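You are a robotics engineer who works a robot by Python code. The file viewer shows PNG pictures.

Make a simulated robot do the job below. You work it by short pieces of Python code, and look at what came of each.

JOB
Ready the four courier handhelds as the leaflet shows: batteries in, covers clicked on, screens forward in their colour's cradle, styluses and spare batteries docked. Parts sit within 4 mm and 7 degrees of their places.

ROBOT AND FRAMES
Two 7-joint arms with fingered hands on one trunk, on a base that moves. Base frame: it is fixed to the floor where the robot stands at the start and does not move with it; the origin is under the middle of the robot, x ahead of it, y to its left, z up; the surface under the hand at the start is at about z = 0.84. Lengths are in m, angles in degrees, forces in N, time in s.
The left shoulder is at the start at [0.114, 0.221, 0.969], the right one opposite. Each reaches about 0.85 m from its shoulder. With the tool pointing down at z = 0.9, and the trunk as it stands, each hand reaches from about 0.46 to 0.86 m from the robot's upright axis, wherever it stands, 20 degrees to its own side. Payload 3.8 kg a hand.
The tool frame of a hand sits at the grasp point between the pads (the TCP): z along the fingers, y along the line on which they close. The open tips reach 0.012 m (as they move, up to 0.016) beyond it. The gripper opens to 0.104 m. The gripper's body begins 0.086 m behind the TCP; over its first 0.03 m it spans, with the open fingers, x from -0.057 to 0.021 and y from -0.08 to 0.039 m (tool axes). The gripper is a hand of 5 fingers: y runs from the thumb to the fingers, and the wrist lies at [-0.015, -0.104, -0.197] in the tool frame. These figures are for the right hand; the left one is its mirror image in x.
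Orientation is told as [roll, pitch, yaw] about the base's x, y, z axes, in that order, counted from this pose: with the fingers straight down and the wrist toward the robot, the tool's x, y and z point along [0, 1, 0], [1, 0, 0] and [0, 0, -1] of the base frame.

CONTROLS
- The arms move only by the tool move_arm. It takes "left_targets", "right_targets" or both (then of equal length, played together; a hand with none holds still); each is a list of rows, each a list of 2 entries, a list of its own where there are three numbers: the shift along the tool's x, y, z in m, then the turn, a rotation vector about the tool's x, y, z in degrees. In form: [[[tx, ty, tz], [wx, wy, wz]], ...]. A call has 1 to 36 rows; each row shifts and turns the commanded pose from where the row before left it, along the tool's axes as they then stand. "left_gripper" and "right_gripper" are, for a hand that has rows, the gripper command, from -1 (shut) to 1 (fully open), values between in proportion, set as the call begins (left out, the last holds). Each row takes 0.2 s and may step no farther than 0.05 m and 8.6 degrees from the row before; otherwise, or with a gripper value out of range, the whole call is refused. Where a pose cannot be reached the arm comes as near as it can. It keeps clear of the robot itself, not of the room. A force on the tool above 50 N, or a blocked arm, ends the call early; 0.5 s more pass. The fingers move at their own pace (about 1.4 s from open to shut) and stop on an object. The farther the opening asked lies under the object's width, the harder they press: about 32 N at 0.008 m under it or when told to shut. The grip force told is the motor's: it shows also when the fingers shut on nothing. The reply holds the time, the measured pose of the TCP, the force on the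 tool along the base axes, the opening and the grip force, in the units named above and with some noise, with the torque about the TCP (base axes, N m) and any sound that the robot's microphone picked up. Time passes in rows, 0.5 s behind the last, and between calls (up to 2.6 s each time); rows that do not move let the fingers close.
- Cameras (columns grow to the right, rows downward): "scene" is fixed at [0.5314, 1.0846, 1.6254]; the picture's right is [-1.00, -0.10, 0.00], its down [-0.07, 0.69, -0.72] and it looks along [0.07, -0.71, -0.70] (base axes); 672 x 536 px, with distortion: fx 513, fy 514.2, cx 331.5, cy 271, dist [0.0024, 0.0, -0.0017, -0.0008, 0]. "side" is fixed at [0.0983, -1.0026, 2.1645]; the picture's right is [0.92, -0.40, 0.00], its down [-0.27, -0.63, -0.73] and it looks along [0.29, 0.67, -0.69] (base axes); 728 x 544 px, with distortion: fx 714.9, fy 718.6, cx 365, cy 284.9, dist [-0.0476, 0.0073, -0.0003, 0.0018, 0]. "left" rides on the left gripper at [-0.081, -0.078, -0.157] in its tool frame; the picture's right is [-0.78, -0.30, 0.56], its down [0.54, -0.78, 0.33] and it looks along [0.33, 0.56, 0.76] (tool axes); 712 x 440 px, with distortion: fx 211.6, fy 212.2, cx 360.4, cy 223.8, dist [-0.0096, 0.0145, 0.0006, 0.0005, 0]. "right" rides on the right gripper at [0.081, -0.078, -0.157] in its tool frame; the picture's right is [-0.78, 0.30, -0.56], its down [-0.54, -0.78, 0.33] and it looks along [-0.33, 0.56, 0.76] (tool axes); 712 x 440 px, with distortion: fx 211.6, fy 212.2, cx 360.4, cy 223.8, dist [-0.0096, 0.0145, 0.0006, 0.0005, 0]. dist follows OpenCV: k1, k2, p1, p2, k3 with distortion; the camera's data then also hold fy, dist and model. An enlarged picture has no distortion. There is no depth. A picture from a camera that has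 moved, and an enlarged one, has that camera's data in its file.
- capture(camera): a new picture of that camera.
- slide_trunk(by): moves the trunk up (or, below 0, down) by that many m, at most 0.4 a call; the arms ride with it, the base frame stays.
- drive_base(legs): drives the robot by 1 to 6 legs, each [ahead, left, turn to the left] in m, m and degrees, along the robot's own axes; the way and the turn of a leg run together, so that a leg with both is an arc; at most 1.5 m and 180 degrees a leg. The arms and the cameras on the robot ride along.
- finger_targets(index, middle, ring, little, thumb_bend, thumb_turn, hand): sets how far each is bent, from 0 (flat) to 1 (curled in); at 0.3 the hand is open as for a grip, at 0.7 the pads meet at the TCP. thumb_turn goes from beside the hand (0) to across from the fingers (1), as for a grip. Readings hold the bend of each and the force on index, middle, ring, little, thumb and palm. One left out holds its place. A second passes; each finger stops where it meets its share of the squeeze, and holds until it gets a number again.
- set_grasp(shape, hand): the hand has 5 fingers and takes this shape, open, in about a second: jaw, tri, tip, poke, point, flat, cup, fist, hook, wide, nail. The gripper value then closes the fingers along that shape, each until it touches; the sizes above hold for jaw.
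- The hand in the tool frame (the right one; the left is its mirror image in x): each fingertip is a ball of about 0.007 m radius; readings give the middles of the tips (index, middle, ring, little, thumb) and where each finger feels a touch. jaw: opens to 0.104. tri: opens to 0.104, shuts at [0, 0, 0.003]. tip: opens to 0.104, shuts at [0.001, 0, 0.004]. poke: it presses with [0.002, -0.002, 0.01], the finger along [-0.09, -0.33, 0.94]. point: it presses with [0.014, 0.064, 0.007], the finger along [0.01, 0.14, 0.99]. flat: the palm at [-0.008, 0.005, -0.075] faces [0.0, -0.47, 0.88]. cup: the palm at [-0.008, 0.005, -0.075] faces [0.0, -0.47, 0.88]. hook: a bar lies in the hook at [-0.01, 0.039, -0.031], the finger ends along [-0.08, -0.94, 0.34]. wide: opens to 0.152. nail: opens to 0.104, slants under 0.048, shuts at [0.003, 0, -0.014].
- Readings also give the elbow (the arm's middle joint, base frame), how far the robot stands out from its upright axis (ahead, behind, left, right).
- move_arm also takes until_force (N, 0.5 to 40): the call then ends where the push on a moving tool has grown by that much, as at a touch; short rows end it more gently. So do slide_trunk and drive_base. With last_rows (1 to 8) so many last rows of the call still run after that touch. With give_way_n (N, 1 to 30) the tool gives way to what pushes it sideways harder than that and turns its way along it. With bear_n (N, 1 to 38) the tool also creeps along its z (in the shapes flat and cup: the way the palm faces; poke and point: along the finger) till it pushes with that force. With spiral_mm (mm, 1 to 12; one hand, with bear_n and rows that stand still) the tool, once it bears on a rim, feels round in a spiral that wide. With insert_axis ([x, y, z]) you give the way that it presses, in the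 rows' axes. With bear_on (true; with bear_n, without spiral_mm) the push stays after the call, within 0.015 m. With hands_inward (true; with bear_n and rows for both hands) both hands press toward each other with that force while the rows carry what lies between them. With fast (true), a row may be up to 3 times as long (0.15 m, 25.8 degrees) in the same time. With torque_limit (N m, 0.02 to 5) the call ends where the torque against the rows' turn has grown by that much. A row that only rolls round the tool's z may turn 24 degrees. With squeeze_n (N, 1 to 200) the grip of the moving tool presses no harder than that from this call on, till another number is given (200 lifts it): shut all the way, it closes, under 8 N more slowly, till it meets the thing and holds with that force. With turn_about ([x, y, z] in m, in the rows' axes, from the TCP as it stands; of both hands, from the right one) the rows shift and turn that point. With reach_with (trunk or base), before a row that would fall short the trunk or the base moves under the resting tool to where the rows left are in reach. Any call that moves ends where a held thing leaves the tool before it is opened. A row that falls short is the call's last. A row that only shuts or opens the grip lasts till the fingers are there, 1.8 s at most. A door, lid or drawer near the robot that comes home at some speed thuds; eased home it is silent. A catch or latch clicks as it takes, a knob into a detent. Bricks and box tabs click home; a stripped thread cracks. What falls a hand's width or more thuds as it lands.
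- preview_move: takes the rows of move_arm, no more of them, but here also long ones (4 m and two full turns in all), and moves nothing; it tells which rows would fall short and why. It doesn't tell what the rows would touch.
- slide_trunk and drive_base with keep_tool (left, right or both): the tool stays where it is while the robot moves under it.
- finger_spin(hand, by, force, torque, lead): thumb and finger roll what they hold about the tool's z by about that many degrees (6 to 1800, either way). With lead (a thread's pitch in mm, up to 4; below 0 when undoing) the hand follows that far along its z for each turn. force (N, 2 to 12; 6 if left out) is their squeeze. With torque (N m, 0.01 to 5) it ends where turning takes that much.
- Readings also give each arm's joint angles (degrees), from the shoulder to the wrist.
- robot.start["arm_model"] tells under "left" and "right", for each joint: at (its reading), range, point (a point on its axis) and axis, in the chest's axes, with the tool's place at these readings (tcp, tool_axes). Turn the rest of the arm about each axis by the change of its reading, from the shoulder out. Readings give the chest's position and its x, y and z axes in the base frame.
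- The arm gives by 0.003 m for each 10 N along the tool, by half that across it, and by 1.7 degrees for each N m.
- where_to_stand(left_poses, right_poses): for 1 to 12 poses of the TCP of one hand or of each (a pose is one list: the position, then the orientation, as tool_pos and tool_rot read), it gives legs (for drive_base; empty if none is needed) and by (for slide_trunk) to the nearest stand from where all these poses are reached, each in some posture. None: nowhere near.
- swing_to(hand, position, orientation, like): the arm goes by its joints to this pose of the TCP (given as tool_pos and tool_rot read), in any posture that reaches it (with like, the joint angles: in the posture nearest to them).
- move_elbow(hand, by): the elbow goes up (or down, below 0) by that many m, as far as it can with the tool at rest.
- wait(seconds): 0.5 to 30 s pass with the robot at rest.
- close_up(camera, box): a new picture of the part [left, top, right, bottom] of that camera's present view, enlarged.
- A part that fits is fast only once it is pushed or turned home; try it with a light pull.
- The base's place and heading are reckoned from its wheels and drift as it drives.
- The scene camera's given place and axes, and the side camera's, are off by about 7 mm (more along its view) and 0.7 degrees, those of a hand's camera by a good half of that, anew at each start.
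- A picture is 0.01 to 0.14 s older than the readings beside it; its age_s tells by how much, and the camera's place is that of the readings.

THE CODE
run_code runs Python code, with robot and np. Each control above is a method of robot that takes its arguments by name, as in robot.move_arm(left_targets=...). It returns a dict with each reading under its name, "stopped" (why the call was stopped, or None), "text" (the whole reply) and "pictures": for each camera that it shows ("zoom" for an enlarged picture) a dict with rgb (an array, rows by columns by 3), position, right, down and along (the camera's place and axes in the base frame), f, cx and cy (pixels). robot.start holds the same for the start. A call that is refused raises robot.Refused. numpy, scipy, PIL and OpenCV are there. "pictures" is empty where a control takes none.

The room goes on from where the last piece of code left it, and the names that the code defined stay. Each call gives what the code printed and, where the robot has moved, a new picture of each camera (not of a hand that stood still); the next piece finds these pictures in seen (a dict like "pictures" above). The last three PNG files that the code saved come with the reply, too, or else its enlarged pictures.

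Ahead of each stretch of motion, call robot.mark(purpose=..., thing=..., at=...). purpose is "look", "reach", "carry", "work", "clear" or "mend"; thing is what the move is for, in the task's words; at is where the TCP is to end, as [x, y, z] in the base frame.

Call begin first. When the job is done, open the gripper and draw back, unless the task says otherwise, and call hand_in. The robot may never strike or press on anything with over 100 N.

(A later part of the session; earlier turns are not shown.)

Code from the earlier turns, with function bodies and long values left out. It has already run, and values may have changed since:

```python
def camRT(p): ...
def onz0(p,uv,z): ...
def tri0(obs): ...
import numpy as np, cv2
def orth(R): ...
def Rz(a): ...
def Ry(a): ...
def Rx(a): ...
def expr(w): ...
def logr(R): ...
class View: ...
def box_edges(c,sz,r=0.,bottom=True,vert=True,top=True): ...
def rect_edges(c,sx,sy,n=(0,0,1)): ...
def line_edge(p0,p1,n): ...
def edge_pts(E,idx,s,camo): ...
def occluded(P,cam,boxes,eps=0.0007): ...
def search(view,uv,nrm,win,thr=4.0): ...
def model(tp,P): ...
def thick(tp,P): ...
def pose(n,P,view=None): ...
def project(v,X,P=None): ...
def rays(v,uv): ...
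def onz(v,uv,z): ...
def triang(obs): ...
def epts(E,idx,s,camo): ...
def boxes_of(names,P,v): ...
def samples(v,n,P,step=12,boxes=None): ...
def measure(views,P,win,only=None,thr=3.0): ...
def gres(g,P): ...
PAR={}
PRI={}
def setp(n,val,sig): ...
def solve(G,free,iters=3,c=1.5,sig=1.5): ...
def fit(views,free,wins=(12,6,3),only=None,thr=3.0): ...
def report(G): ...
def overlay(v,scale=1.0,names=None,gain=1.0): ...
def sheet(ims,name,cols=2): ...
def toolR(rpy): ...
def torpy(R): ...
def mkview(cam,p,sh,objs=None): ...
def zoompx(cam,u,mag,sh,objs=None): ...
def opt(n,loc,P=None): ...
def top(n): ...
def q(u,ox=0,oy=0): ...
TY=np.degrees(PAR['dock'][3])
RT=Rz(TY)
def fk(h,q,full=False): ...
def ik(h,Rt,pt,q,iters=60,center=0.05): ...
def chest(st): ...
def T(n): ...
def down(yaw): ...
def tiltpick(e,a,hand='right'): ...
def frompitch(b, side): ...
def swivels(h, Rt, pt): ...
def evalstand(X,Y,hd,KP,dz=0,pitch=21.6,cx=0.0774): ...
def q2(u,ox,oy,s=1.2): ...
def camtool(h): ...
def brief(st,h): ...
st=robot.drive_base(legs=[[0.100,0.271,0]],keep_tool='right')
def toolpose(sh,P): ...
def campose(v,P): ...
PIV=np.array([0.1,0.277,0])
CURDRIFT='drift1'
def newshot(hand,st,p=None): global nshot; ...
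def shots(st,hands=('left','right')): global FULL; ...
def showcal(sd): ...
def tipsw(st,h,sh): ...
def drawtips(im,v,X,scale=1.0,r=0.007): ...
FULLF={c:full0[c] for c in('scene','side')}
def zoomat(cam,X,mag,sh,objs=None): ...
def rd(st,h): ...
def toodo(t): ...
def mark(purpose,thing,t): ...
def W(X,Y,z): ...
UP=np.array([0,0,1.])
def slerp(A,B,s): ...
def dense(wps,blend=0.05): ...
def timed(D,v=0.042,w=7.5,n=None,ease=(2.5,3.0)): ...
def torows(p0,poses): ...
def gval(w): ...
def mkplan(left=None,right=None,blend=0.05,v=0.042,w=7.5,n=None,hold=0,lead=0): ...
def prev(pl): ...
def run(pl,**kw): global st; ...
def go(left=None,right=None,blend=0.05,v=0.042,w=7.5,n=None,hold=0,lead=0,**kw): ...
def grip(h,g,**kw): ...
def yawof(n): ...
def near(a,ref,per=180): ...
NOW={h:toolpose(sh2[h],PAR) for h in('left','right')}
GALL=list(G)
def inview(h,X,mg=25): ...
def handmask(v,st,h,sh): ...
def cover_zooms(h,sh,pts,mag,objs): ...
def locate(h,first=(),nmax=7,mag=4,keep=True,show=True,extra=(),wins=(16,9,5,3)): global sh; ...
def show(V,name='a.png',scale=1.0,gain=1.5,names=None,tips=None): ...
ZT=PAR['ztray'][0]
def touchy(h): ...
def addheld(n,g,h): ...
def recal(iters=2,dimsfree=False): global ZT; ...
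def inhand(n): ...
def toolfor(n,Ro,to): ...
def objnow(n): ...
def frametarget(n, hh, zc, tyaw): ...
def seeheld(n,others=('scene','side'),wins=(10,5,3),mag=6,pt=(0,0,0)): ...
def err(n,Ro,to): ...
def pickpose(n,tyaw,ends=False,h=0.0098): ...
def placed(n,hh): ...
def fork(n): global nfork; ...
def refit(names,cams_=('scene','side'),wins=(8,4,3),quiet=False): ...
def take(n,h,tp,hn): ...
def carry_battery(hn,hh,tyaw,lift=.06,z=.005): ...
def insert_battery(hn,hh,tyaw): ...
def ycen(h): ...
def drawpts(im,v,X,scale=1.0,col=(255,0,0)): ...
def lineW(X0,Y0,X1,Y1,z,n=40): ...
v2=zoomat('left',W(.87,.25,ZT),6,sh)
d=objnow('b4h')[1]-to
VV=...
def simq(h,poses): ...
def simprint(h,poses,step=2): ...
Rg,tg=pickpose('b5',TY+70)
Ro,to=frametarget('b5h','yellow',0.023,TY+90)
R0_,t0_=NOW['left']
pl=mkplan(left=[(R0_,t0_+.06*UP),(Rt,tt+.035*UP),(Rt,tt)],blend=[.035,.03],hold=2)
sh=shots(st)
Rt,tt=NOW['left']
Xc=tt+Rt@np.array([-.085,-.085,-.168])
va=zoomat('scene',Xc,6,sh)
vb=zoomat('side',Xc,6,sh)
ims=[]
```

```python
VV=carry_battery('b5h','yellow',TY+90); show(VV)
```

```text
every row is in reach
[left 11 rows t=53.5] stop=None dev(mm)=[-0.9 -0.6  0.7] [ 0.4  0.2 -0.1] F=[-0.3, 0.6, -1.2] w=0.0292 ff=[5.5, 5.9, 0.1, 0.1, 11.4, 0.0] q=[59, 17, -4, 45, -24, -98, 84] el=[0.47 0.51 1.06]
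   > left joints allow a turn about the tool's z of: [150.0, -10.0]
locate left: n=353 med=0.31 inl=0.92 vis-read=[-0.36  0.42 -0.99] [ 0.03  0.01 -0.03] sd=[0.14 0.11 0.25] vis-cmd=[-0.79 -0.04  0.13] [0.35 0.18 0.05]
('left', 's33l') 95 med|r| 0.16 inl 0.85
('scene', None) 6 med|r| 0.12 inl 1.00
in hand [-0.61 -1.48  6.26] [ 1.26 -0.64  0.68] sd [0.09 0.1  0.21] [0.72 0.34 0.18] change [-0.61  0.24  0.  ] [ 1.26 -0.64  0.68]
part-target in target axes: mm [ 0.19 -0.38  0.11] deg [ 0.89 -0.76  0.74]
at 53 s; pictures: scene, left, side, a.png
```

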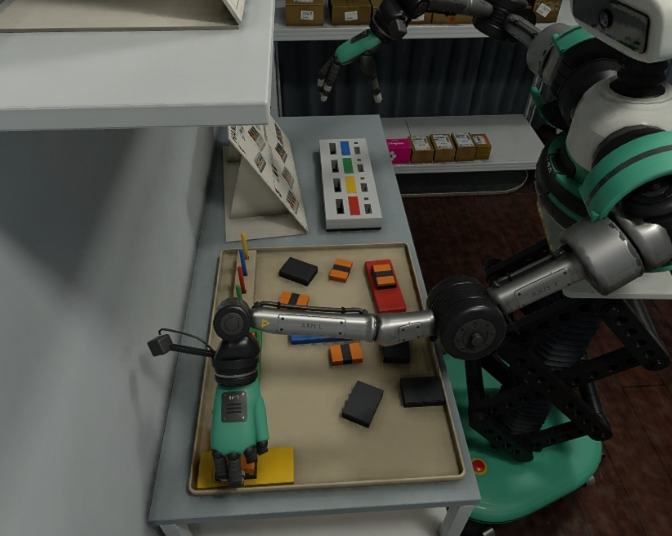

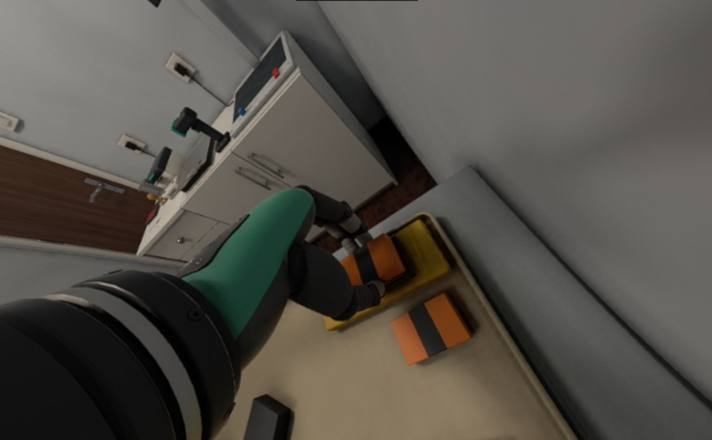

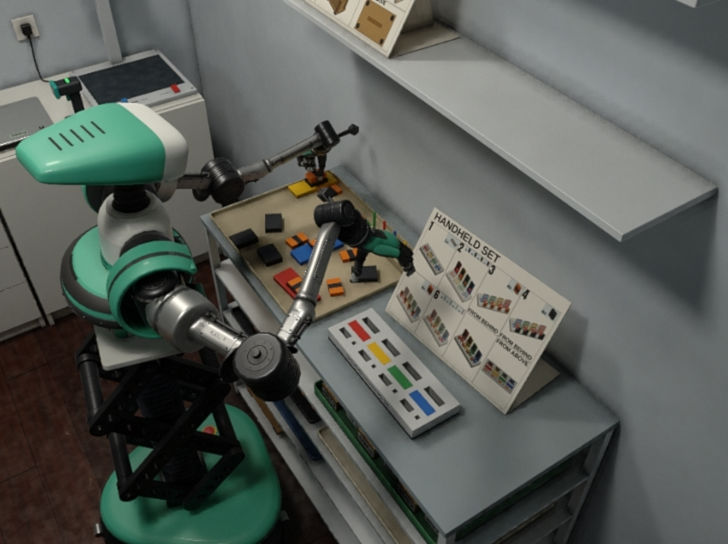

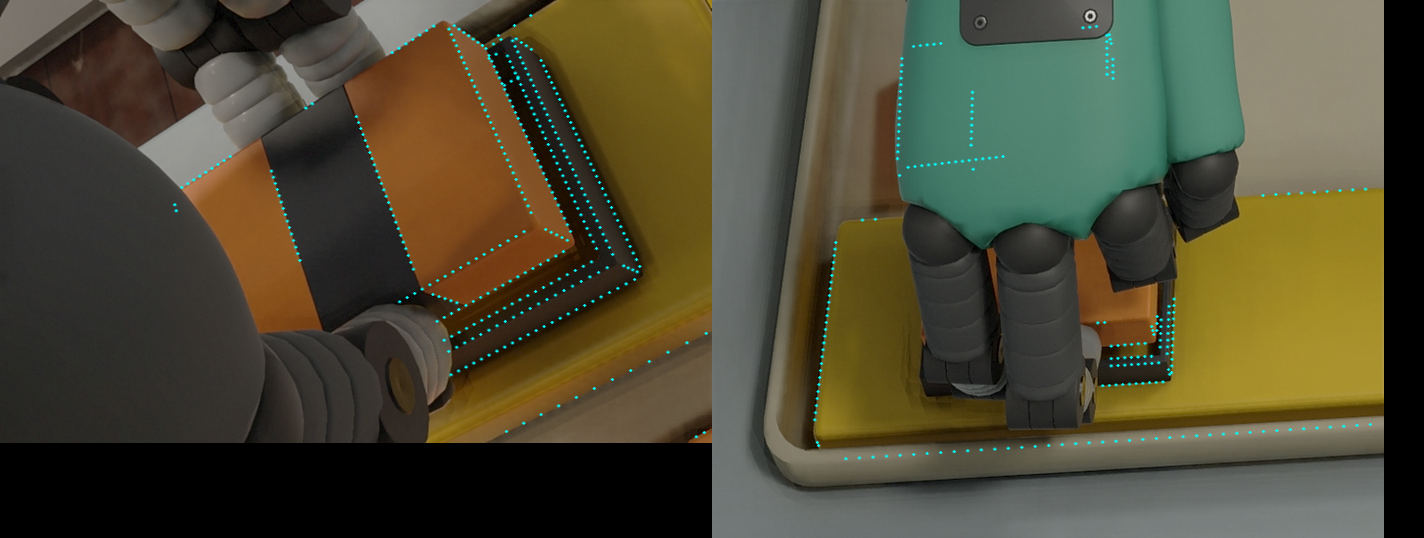

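```python
VV=insert_battery('b5h','yellow',TY+90)
Ro,to=frametarget('b5h','yellow',0.018,TY+90); d=objnow('b5h')[1]-to
if d[2]<-0.002 and not st['stopped']:
    mark('clear','battery',NOW['left'][1]); grip('left',gval(0.050))
Rg,tg=pickpose('c3',TY+90,h=.0105); R0_,t0_=NOW['left']
pl=mkplan(left=[(R0_,t0_+.04*UP),(Rg,tg+.06*UP),(Rg,tg+.026*UP)],blend=.03,hold=1); simprint('left',pl['left']+[(Rg,tg)]); print(prev(pl))
show(VV[:1])
```

```text
[left 7 rows t=55.0] stop=None dev(mm)=[ 0.1 -1.   1.5] [-0.1 -0.2 -0. ] F=[-0.9, -0.1, -0.2] w=0.0292 ff=[5.5, 6.2, 0.0, 0.0, 11.5, 0.0] q=[57, 17, -4, 46, -24, -97, 85] el=[0.47 0.51 1.05]
   > left joints allow a turn about the tool's z of: [150.0, -10.0]
locate left: n=366 med=0.32 inl=0.90 vis-read=[-0.24  0.79 -0.95] [ 0.09  0.04 -0.01] sd=[0.1  0.08 0.23] vis-cmd=[ 0.26  1.44 -0.85] [-0.07  0.04  0.01]
('left', 's35l') 87 med|r| 0.30 inl 0.93
('scene', None) 6 med|r| 0.47 inl 0.67
in hand [-1.11 -2.07  5.27] [ 0.38 -0.2   0.39] sd [0.15 0.11 0.23] [0.68 0.43 0.21] change [-0.5  -0.59 -0.99] [-0.89  0.44 -0.29]
part-target in target axes: mm [-0.96  0.24 -1.94] deg [-0.66  0.55 -0.29]
0 [ 58  17  -4  48 -25 -98  84] err 0.0000 mg 17 el [0.47 0.51 1.06] wr [0.79 0.51 1.09]
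2 [  46   16    0   72  -28 -110   78] err 0.0000 mg 5 el [0.43 0.51 1.01] wr [0.74 0.49 1.12]
4 [  34    1   11   95  -47 -113   66] err 0.0000 mg 2 el [0.38 0.45 0.96] wr [0.67 0.46 1.12]
6 [  23  -11   12  113  -58 -114   59] err 0.0000 mg 1 el [0.32 0.4  0.94] wr [0.6  0.44 1.12]
8 [  11  -18    6  128  -65 -114   56] err 0.0000 mg 1 el [0.26 0.37 0.93] wr [0.52 0.41 1.11]
10 [   0  -20    1  133  -64 -113   62] err 0.0000 mg 2 el [0.2  0.37 0.92] wr [0.49 0.39 1.09]
12 [  -1  -18    1  132  -62 -113   64] err 0.0000 mg 2 el [0.2  0.37 0.92] wr [0.49 0.39 1.08]
13 [  -4  -17    1  130  -59 -110   69] err 0.0000 mg 5 el [0.19 0.38 0.92] wr [0.49 0.39 1.05]
every row is in reach
left fingertips at the last pose, as now bent (base frame): [[0.418, 0.6, 0.879], [0.402, 0.597, 0.879], [0.39, 0.569, 0.949], [0.378, 0.566, 0.953], [0.418, 0.553, 0.88]]
at 55 s; pictures: scene, left, side, a.png
```

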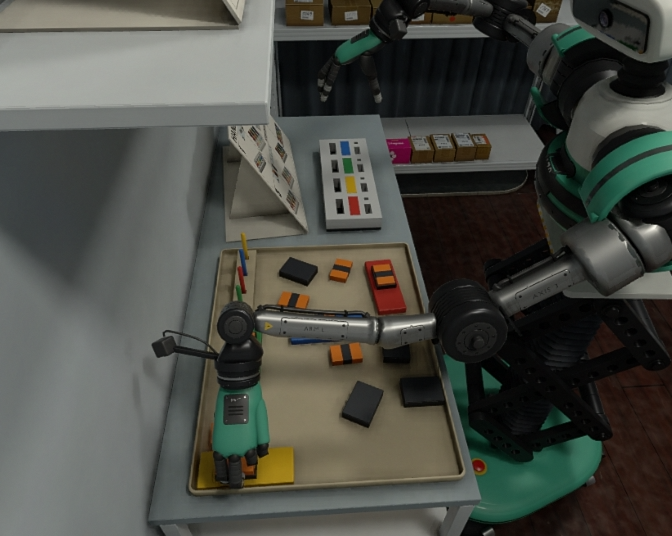

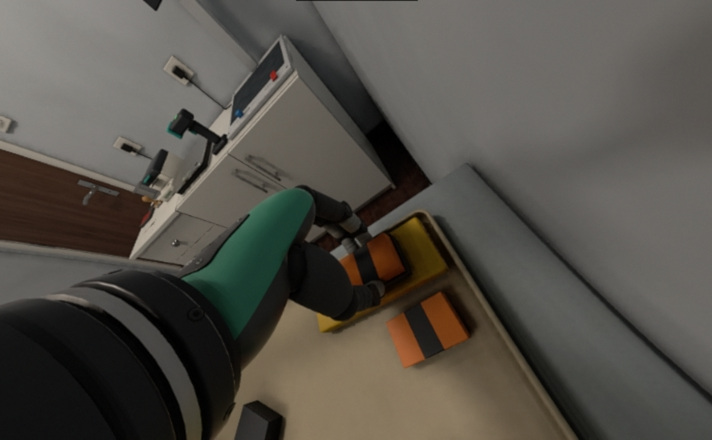

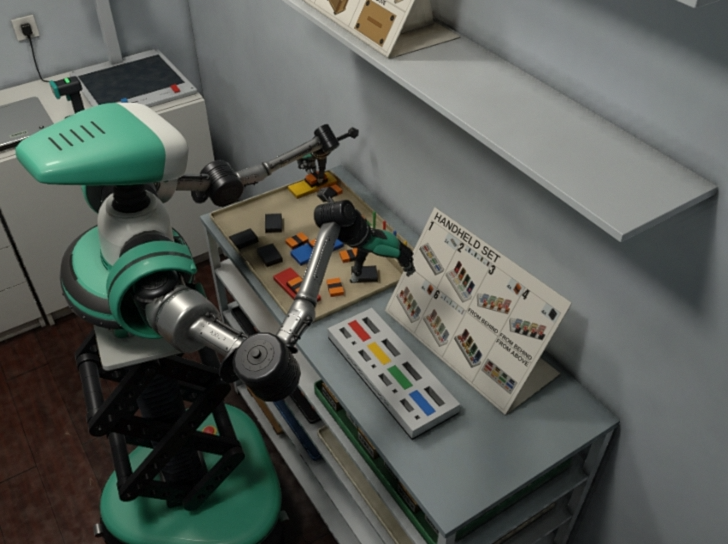

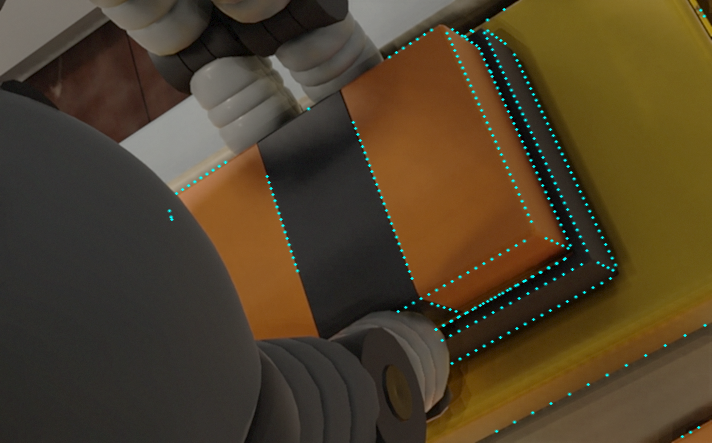

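```python
mark('clear','battery',NOW['left'][1]); grip('left',gval(0.050))
Rg,tg=pickpose('c3',TY+90,h=.0105); R0_,t0_=NOW['left']
pl=mkplan(left=[(R0_,t0_+.035*UP),(down(TY+78),(t0_+tg)/2+.04*UP),(Rg,tg+.05*UP),(Rg,tg+.026*UP)],blend=[.03,.1,.025],hold=1); simprint('left',pl['left']+[(Rg,tg)]); p=prev(pl); print(p)
if p.startswith('every'):
    mark('reach','cover',tg); run(pl,left_gripper=gval(.063))
    V=locate('left',first=['c3']); VV=placed('by','yellow'); show([VV[0],V[0]],tips='left')
```

```text
[left 1 rows t=56.7] stop=None dev(mm)=[-0.1 -1.4  0.4] [0.  0.2 0.1] F=[0.1, -0.5, -1.0] w=0.0489 ff=[0.1, 0.0, 0.0, 0.0, 0.0, 0.0] q=[58, 17, -4, 46, -24, -97, 85] el=[0.47 0.51 1.05]
   > left joints allow a turn about the tool's z of: [150.0, -10.0]
0 [ 58  17  -4  48 -25 -98  84] err 0.0000 mg 17 el [0.47 0.51 1.05] wr [0.79 0.51 1.09]
2 [  44   16    0   74  -27 -109   75] err 0.0000 mg 6 el [0.42 0.51 1.  ] wr [0.74 0.49 1.11]
4 [  30   10    4   98  -32 -114   67] err 0.0000 mg 1 el [0.37 0.49 0.95] wr [0.66 0.47 1.11]
6 [  19   -4    9  115  -48 -113   57] err 0.0000 mg 2 el [0.31 0.43 0.93] wr [0.59 0.44 1.11]
8 [   9  -15    6  128  -60 -114   57] err 0.0000 mg 1 el [0.25 0.38 0.92] wr [0.52 0.41 1.11]
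10 [   0  -19    1  133  -64 -113   63] err 0.0000 mg 2 el [0.2  0.37 0.92] wr [0.49 0.39 1.09]
12 [  -1  -18    1  132  -62 -113   64] err 0.0000 mg 2 el [0.2  0.37 0.92] wr [0.49 0.39 1.08]
13 [  -4  -17    1  130  -59 -110   69] err 0.0000 mg 5 el [0.19 0.38 0.92] wr [0.49 0.39 1.05]
every row is in reach
left fingertips at the last pose, as now bent (base frame): [[0.418, 0.61, 0.879], [0.401, 0.607, 0.879], [0.391, 0.566, 0.939], [0.38, 0.563, 0.945], [0.42, 0.544, 0.88]]
[left 13 rows t=61.9] stop=None dev(mm)=[-0.1 -1.4 -0.5] [ 0.  -0.1 -0.2] F=[-0.4, 0.3, 0.6] w=0.0641 ff=[0.0, 0.0, 0.1, 0.0, 0.0, 0.0] q=[98, 65, -118, 133, 67, -108, 170] el=[0.4  0.69 1.19]
   > left joints allow a turn about the tool's z of: [30.0, 0.0]
locate left: n=541 med=0.48 inl=0.76 vis-read=[ 0.11  1.35 -0.93] [0.02 0.09 0.03] sd=[0.06 0.07 0.15] vis-cmd=[ 0.14 -0.29 -1.13] [ 0.06 -0.02 -0.17]
('scene', None) 78 med|r| 0.19 inl 0.90
('side', None) 27 med|r| 0.37 inl 1.00
by off its place: mm [ 0.17 -0.37 -0.28] deg [-0.7   0.18 -0.29]
at 62 s; pictures: scene, left, side, a.png
```

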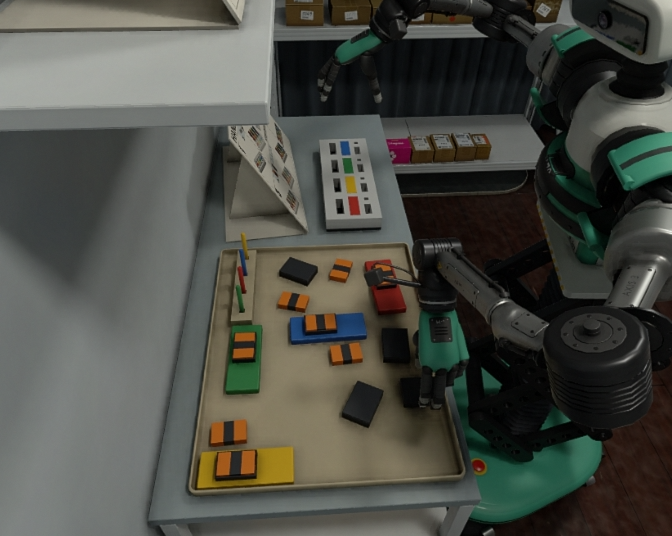

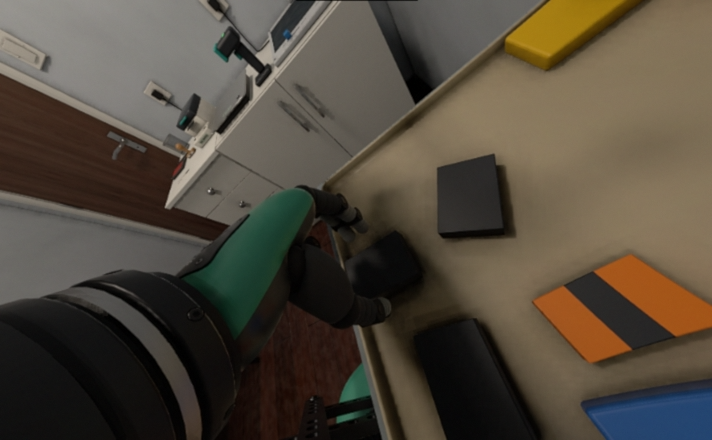

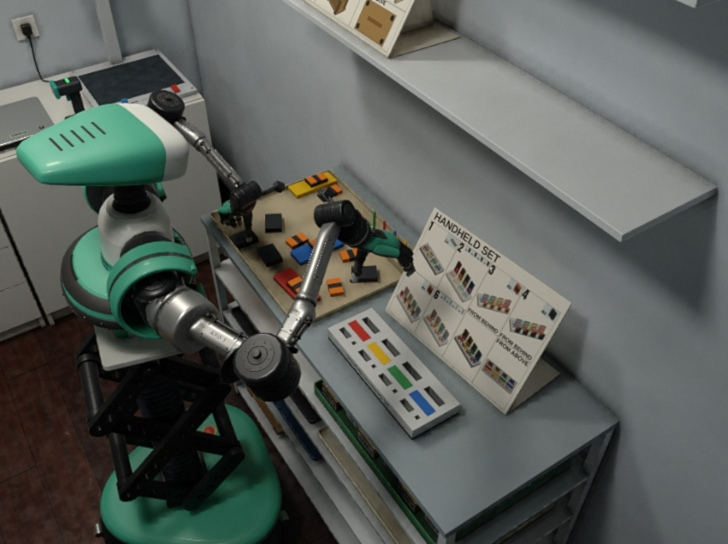

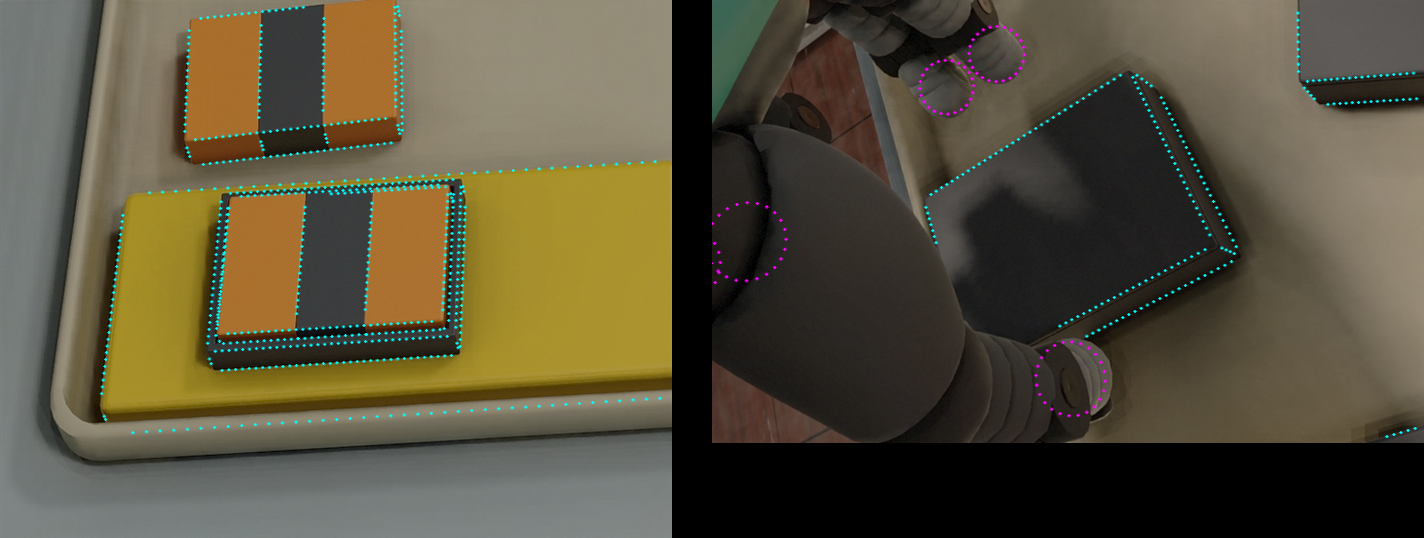

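```python
refit(['yellow'],('scene','side'))
Rg,tg=pickpose('c3',TY+90,h=.0115)
pl=mkplan(left=[(Rg,tg)],v=.014); p=prev(pl); print(p)
if p.startswith('every'):
    run(pl); grip('left',-1,squeeze_n=28); print(st['left_fingertips'],st['left_grasp_force'])
    take('c3','left','cov','c3h'); PAR['c3h'][1]=ycen('left')
    V=locate('left',first=[tg],keep=False)
    VV,g=seeheld('c3h',others=('scene','side')); show(VV)
    Ro,to=frametarget('c3h','yellow',0.014+0.0089+.004,TY+90); Rt,tt=toolfor('c3h',Ro,to); R0_,t0_=NOW['left']
    pl=mkplan(left=[(R0_,t0_+.055*UP),(Rt,tt+.03*UP),(Rt,tt)],blend=[.035,.025],hold=2); simprint('left',pl['left']); print(prev(pl))
```

```text
refit yellow change (mm, mrad) [ 0.01 -0.    0.21] sd [0.05 0.04 1.35]
every row is in reach
left fingertips at the last pose, as now bent (base frame): [[0.416, 0.617, 0.855], [0.4, 0.614, 0.855], [0.391, 0.566, 0.914], [0.38, 0.563, 0.921], [0.421, 0.538, 0.856]]
[left 4 rows t=63.0] stop=None dev(mm)=[ 1.1  0.7 -0.2] [ 0.  -0.1  0.5] F=[0.0, 0.7, -1.2] w=0.0641 ff=[0.0, 0.0, 0.0, 0.0, 0.0, 0.0] q=[96, 63, -120, 130, 65, -104, 171] el=[0.41 0.69 1.19]
   > left joints allow a turn about the tool's z of: [40.0, 0.0]
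[left 1 rows t=64.3] stop=None dev(mm)=[0.9 0.6 0.1] [ 0.  -0.1  0.3] F=[0.4, 0.4, -0.8] w=0.0432 ff=[2.3, 3.2, 0.0, 0.1, 5.4, 0.0] q=[96, 63, -120, 130, 65, -104, 171] el=[0.41 0.69 1.19]
   > left joints allow a turn about the tool's z of: [40.0, 0.0]
[[-0.009, 0.0271, 0.004], [0.009, 0.0255, 0.0045], [0.0248, -0.0057, -0.0548], [0.0357, -0.0076, -0.0618], [-0.0002, -0.0326, 0.0039]] 28.5
locate left: n=414 med=0.43 inl=0.88 vis-read=[ 0.22 -0.16 -0.02] [0.09 0.06 0.08] sd=[0.04 0.06 0.18] vis-cmd=[ 0.86 -0.26  0.43] [ 0.01 -0.05  0.3 ]
('left', 's39l') 90 med|r| 0.41 inl 0.88
('scene', None) 38 med|r| 1.16 inl 0.53
('side', None) 32 med|r| 1.24 inl 0.47
in hand [-0.03 -3.77  6.81] [-1.11  0.66 -0.49] sd [0.07 0.12 0.24] [0.39 0.29 0.16] change [-0.03 -0.62  0.68] [-1.11  0.66 -0.49]
0 [  95   65 -116  131   65 -107  170] err 0.0000 mg 2 el [0.4  0.69 1.19] wr [0.49 0.39 1.07]
2 [  98   68 -109  127   68 -111  160] err 0.0000 mg 4 el [0.39 0.7  1.2 ] wr [0.53 0.41 1.11]
4 [  97   65 -107  111   66 -107  146] err 0.0000 mg 8 el [0.4  0.69 1.2 ] wr [0.6  0.44 1.12]
6 [  96   59 -105   92   64 -102  134] err 0.0000 mg 13 el [0.43 0.67 1.2 ] wr [0.68 0.47 1.12]
8 [  94   48 -102   67   63  -96  120] err 0.0000 mg 19 el [0.46 0.62 1.19] wr [0.76 0.5  1.12]
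10 [ 89  38 -99  44  62 -90 110] err 0.0000 mg 25 el [0.48 0.58 1.17] wr [0.8  0.52 1.1 ]
12 [ 87  38 -97  43  60 -89 110] err 0.0000 mg 26 el [0.48 0.58 1.16] wr [0.8  0.52 1.09]
13 [ 87  38 -96  43  59 -90 110] err 0.0000 mg 25 el [0.48 0.58 1.16] wr [0.8  0.52 1.09]
every row is in reach
left fingertips at the last pose, as now bent (base frame): [[0.702, 0.779, 0.889], [0.684, 0.775, 0.889], [0.675, 0.742, 0.95], [0.664, 0.738, 0.956], [0.704, 0.718, 0.891]]
at 64 s; pictures: scene, left, side, a.png
```

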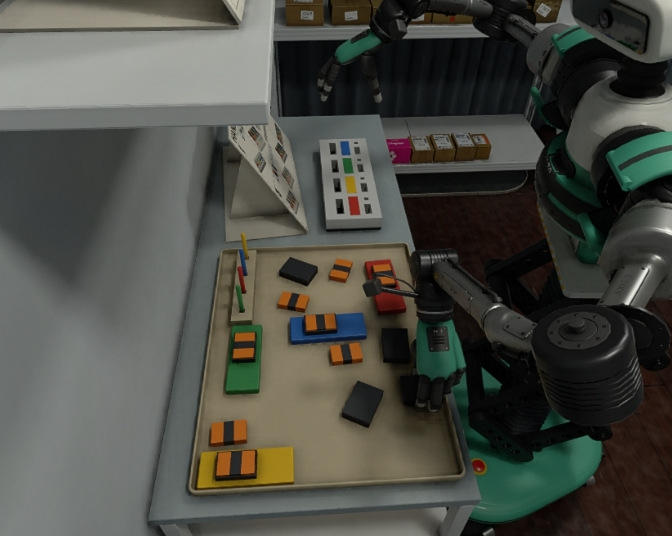

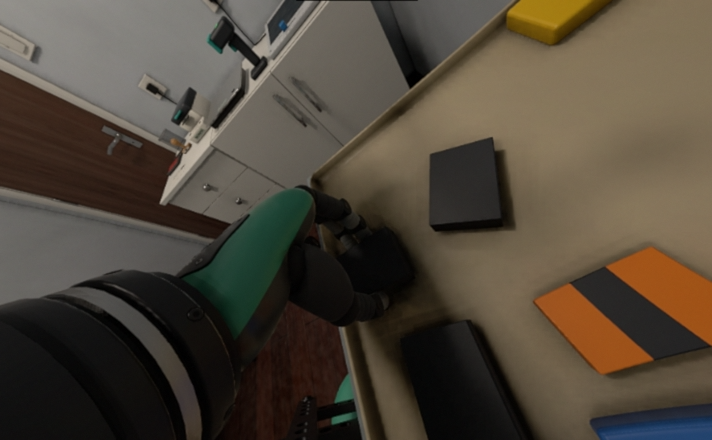

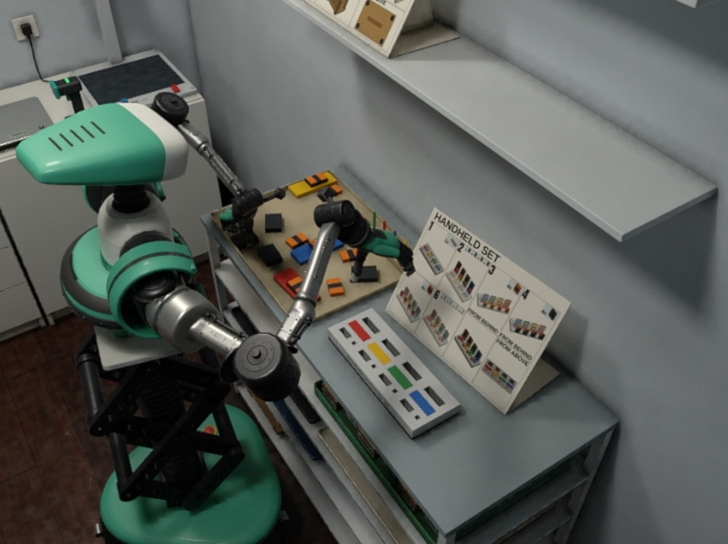

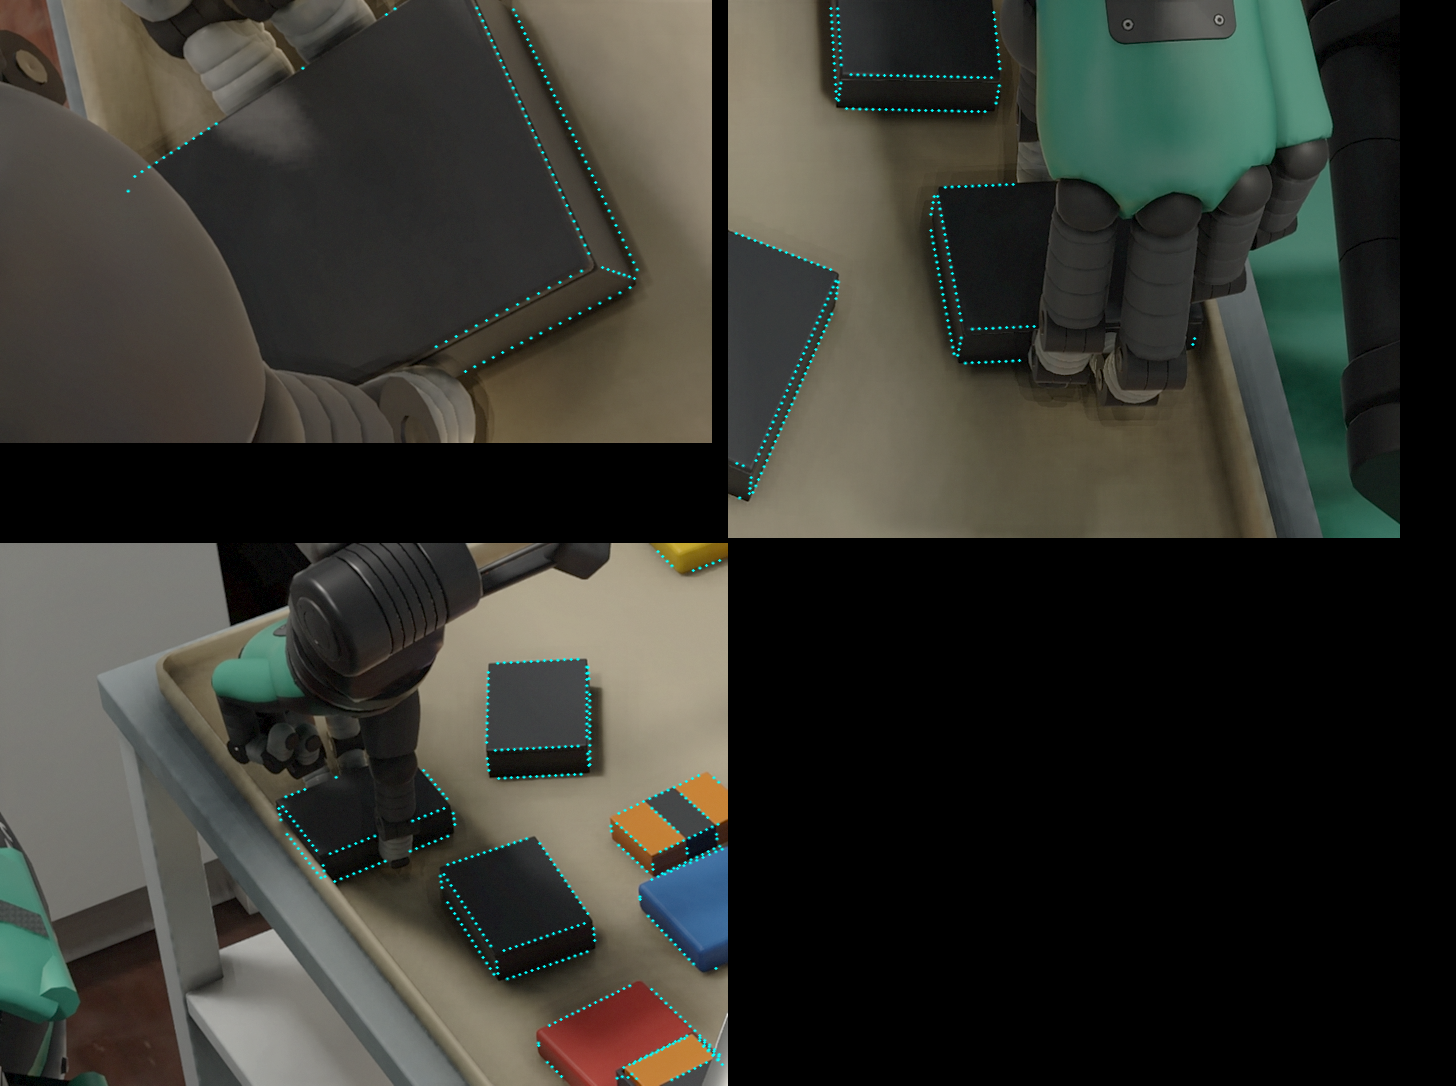

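```python
src=open('/workdir/fit.py').read()
src=src.replace("    ok&=w>0\n","    if OBJ[n]['tp']=='cov' and OBJ[n]['mode']=='held': w=np.where(sil,1.0,0.12)\n    ok&=w>0\n"); open('/workdir/fit.py','w').write(src)
exec(src[src.index('def samples'):src.index('def measure')])
mark('carry','cover',tt-.018*UP); run(pl); print(st['left_fingertips'])
V=locate('left',first=[to],keep=False)
VV,g=seeheld('c3h',others=('scene','side'),mag=5); err('c3h',Ro,to); show(VV,scale=1.2,gain=1.8)
```

```text
[left 14 rows t=67.3] stop=None dev(mm)=[-0.3 -1.4 -1.6] [0. 0. 0.] F=[-0.7, -0.1, -0.3] w=0.0368 ff=[13.2, 15.2, 0.0, 0.0, 28.5, 0.0] q=[93, 37, -112, 44, 72, -86, 112] el=[0.49 0.58 1.18]
   > left joints allow a turn about the tool's z of: [140.0, -10.0]
[[-0.0093, 0.0263, 0.0046], [0.009, 0.0255, 0.0045], [0.0247, -0.0038, -0.0648], [0.0361, -0.005, -0.0687], [0.0008, -0.0309, 0.003]]
locate left: n=297 med=0.34 inl=0.89 vis-read=[-0.42  0.8   0.4 ] [-0.07 -0.05 -0.01] sd=[0.16 0.13 0.25] vis-cmd=[-0.64 -0.49 -0.01] [ 0.12 -0.04 -0.  ]
('left', 's41l') 63 med|r| 0.80 inl 0.67
('scene', None) 16 med|r| 1.03 inl 0.62
('side', None) 27 med|r| 0.95 inl 0.56
in hand [ 0.92 -3.59  6.67] [-1.26 -1.61 -1.8 ] sd [0.11 0.17 0.38] [1.15 0.83 0.28] change [ 0.95  0.18 -0.13] [-0.14 -2.28 -1.3 ]
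part-target in target axes: mm [1.66 0.19 0.13] deg [-0.24 -2.2  -1.33]
at 67 s; pictures: scene, left, side, a.png
```

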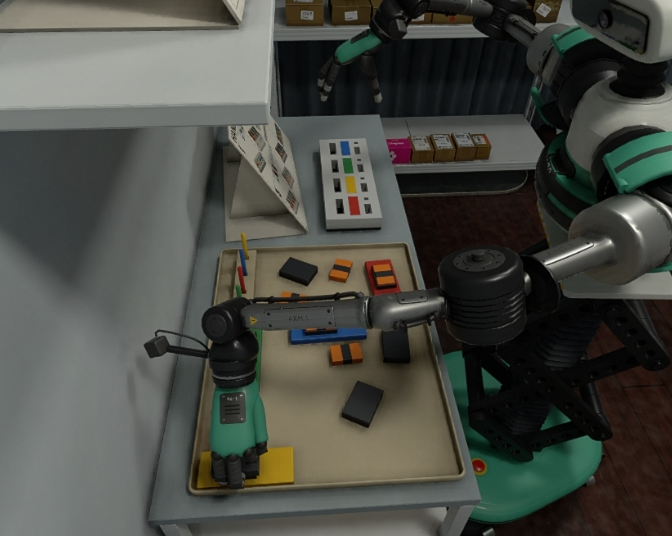

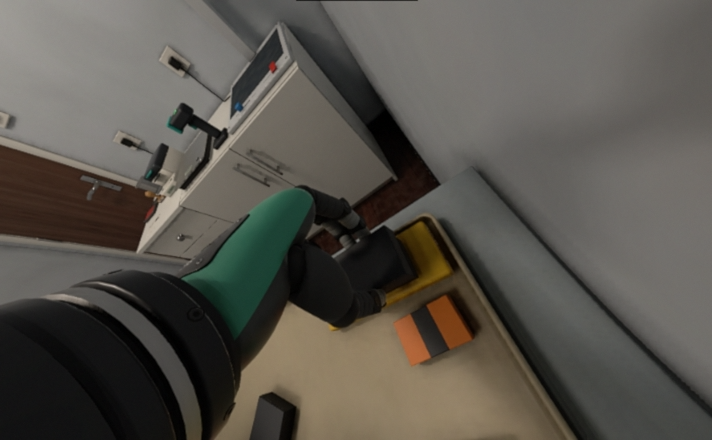

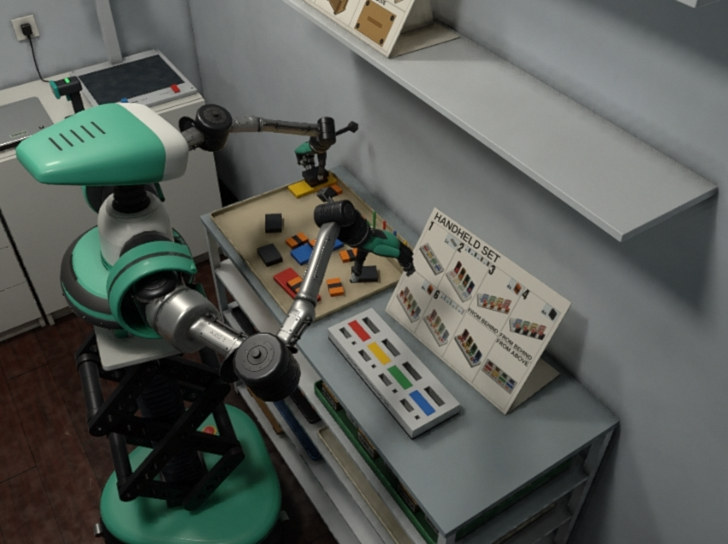

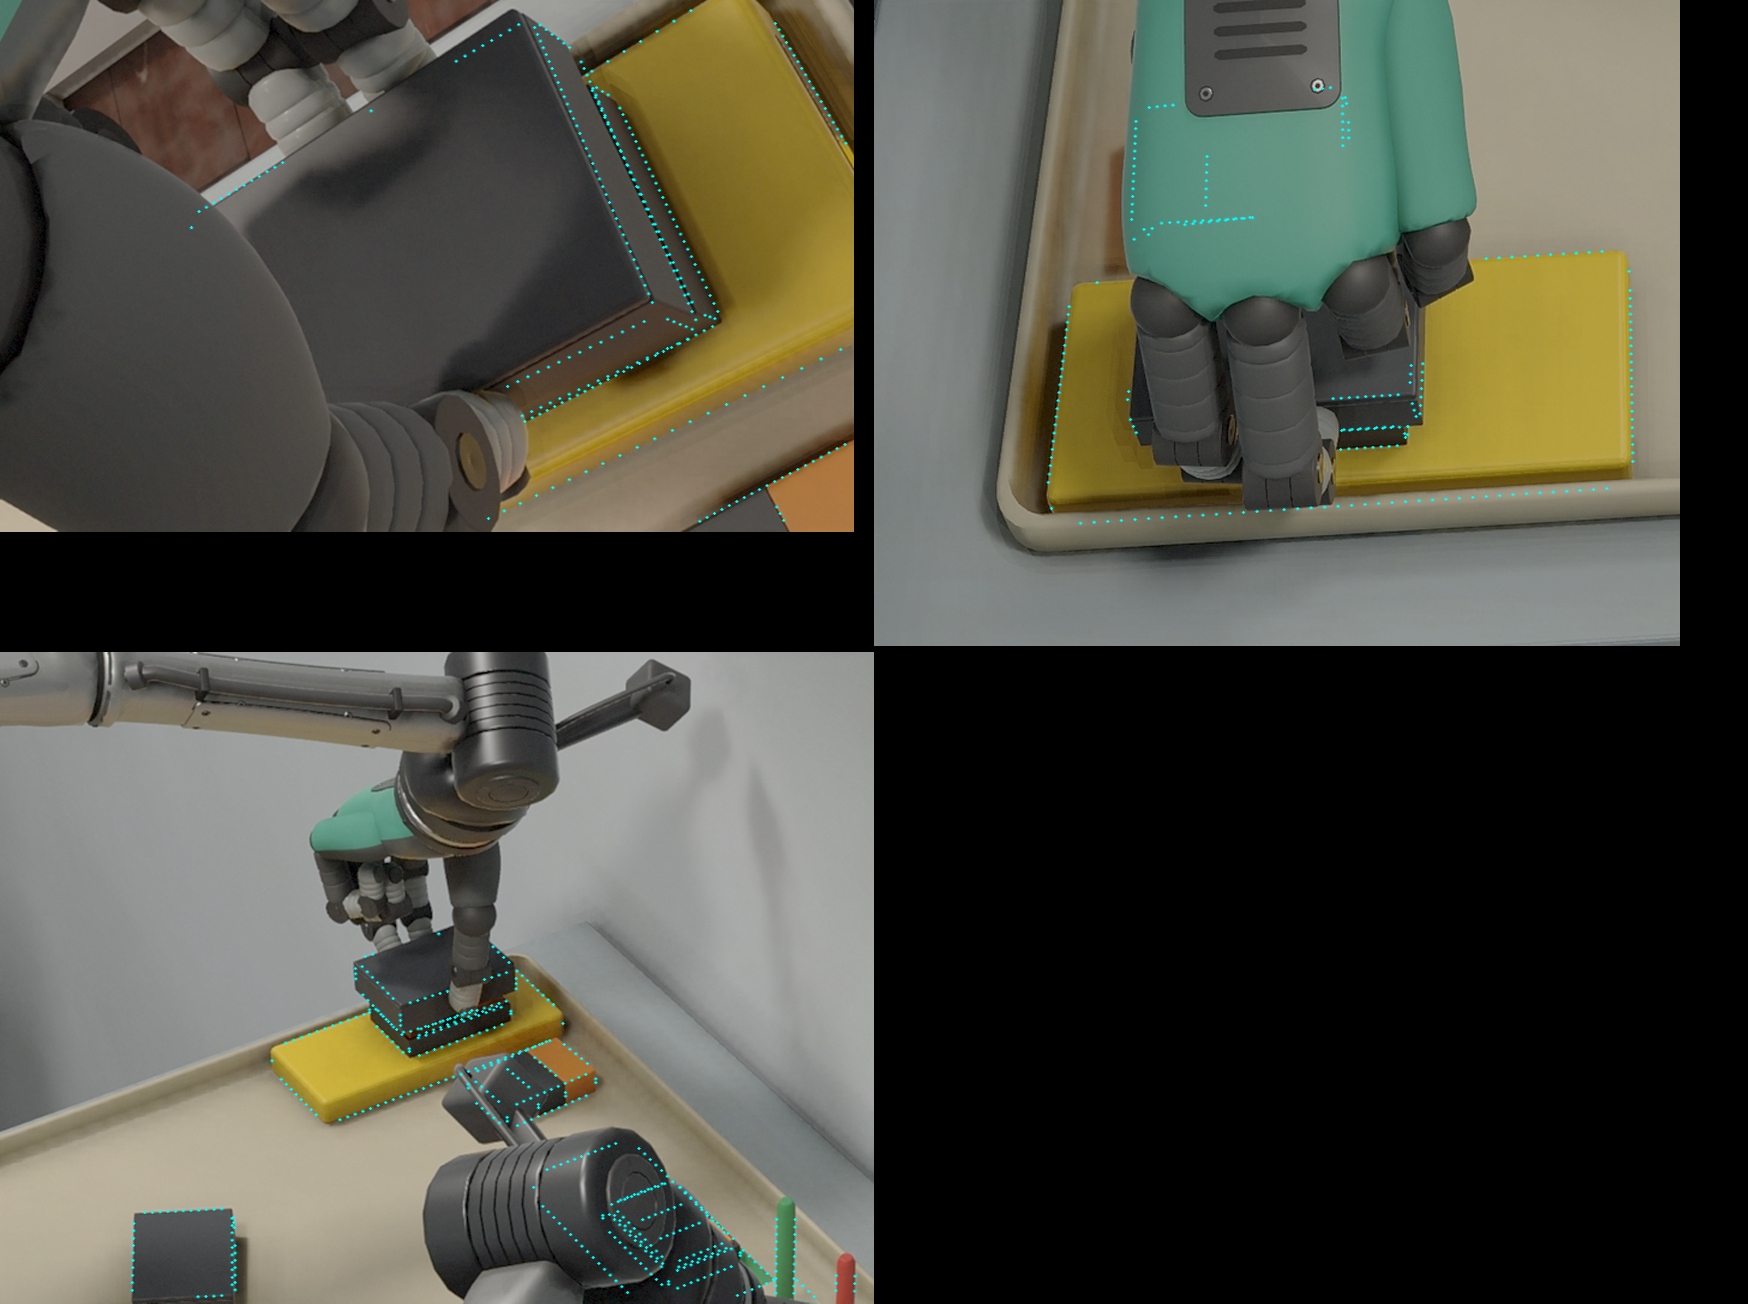

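```python
src=open('/workdir/fit.py').read()
src=src.replace("w=np.where(sil,1.0,0.12)","w=np.where(sil,1.0,0.35)"); open('/workdir/fit.py','w').write(src)
exec(src[src.index('def samples'):src.index('def measure')])
def multifit(VV,n,starts,sig=(.003,.05),wins=(8,4,3),thr=2.5):
    b=PAR[n].copy(); res=[]
    for s in starts:
        PAR[n][:]=b+np.r_[np.array(s[:3])/1000,np.radians(s[3:]) if len(s)>3 else np.zeros(3)]; PRI[n]=(PAR[n].copy(),np.array([sig[0]]*3+[sig[1]]*3))
        g,sd=fit(VV,[n],wins=wins,only=[n],thr=thr); sc=sum((np.sqrt(x['w'])*np.exp(-0.5*(x['r']/0.9)**2)).sum() for x in g); res.append((sc,PAR[n].copy(),g,sd))
    res.sort(key=lambda a:-a[0])
    for sc,p,_,_ in res[:4]: print('  score %.1f'%sc,np.round(p[:3]*1000,2),np.round(np.degrees(p[3:]),2))
    PAR[n][:]=res[0][1]; report(res[0][2]); print('  sd',np.round(res[0][3][n][:3]*1000,2),np.round(np.degrees(res[0][3][n][3:]),2)); return res[0][2]
PAR['c3h'][:]=[0,-.002,.0065,0,0,0]
g=multifit(VV,'c3h',[(x,y,0,0,0,a) for x in(-1,1) for y in(-1,.5,2) for a in(-2,1)]); err('c3h',Ro,to); show(VV[:2],scale=1.4,gain=2.0,names=['c3h','yellow'])
```

```text
score 79.9 [ 1.08 -2.68  5.82] [0.35 0.21 0.17]
  score 79.8 [ 1.09 -2.64  5.83] [0.56 0.17 0.21]
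  score 79.5 [ 1.09 -2.64  5.83] [0.51 0.2  0.18]
  score 73.7 [ 1.13 -2.83  5.97] [-0.36 -0.04 -0.15]
('left', 's41l') 73 med|r| 0.43 inl 0.84
('scene', None) 21 med|r| 0.33 inl 0.95
('side', None) 26 med|r| 0.33 inl 0.96
  sd [0.08 0.15 0.22] [0.69 0.36 0.21]
part-target in target axes: mm [ 1.82 -0.74  0.97] deg [ 1.35 -0.39  0.67]
at 67 s; pictures: a.png
```

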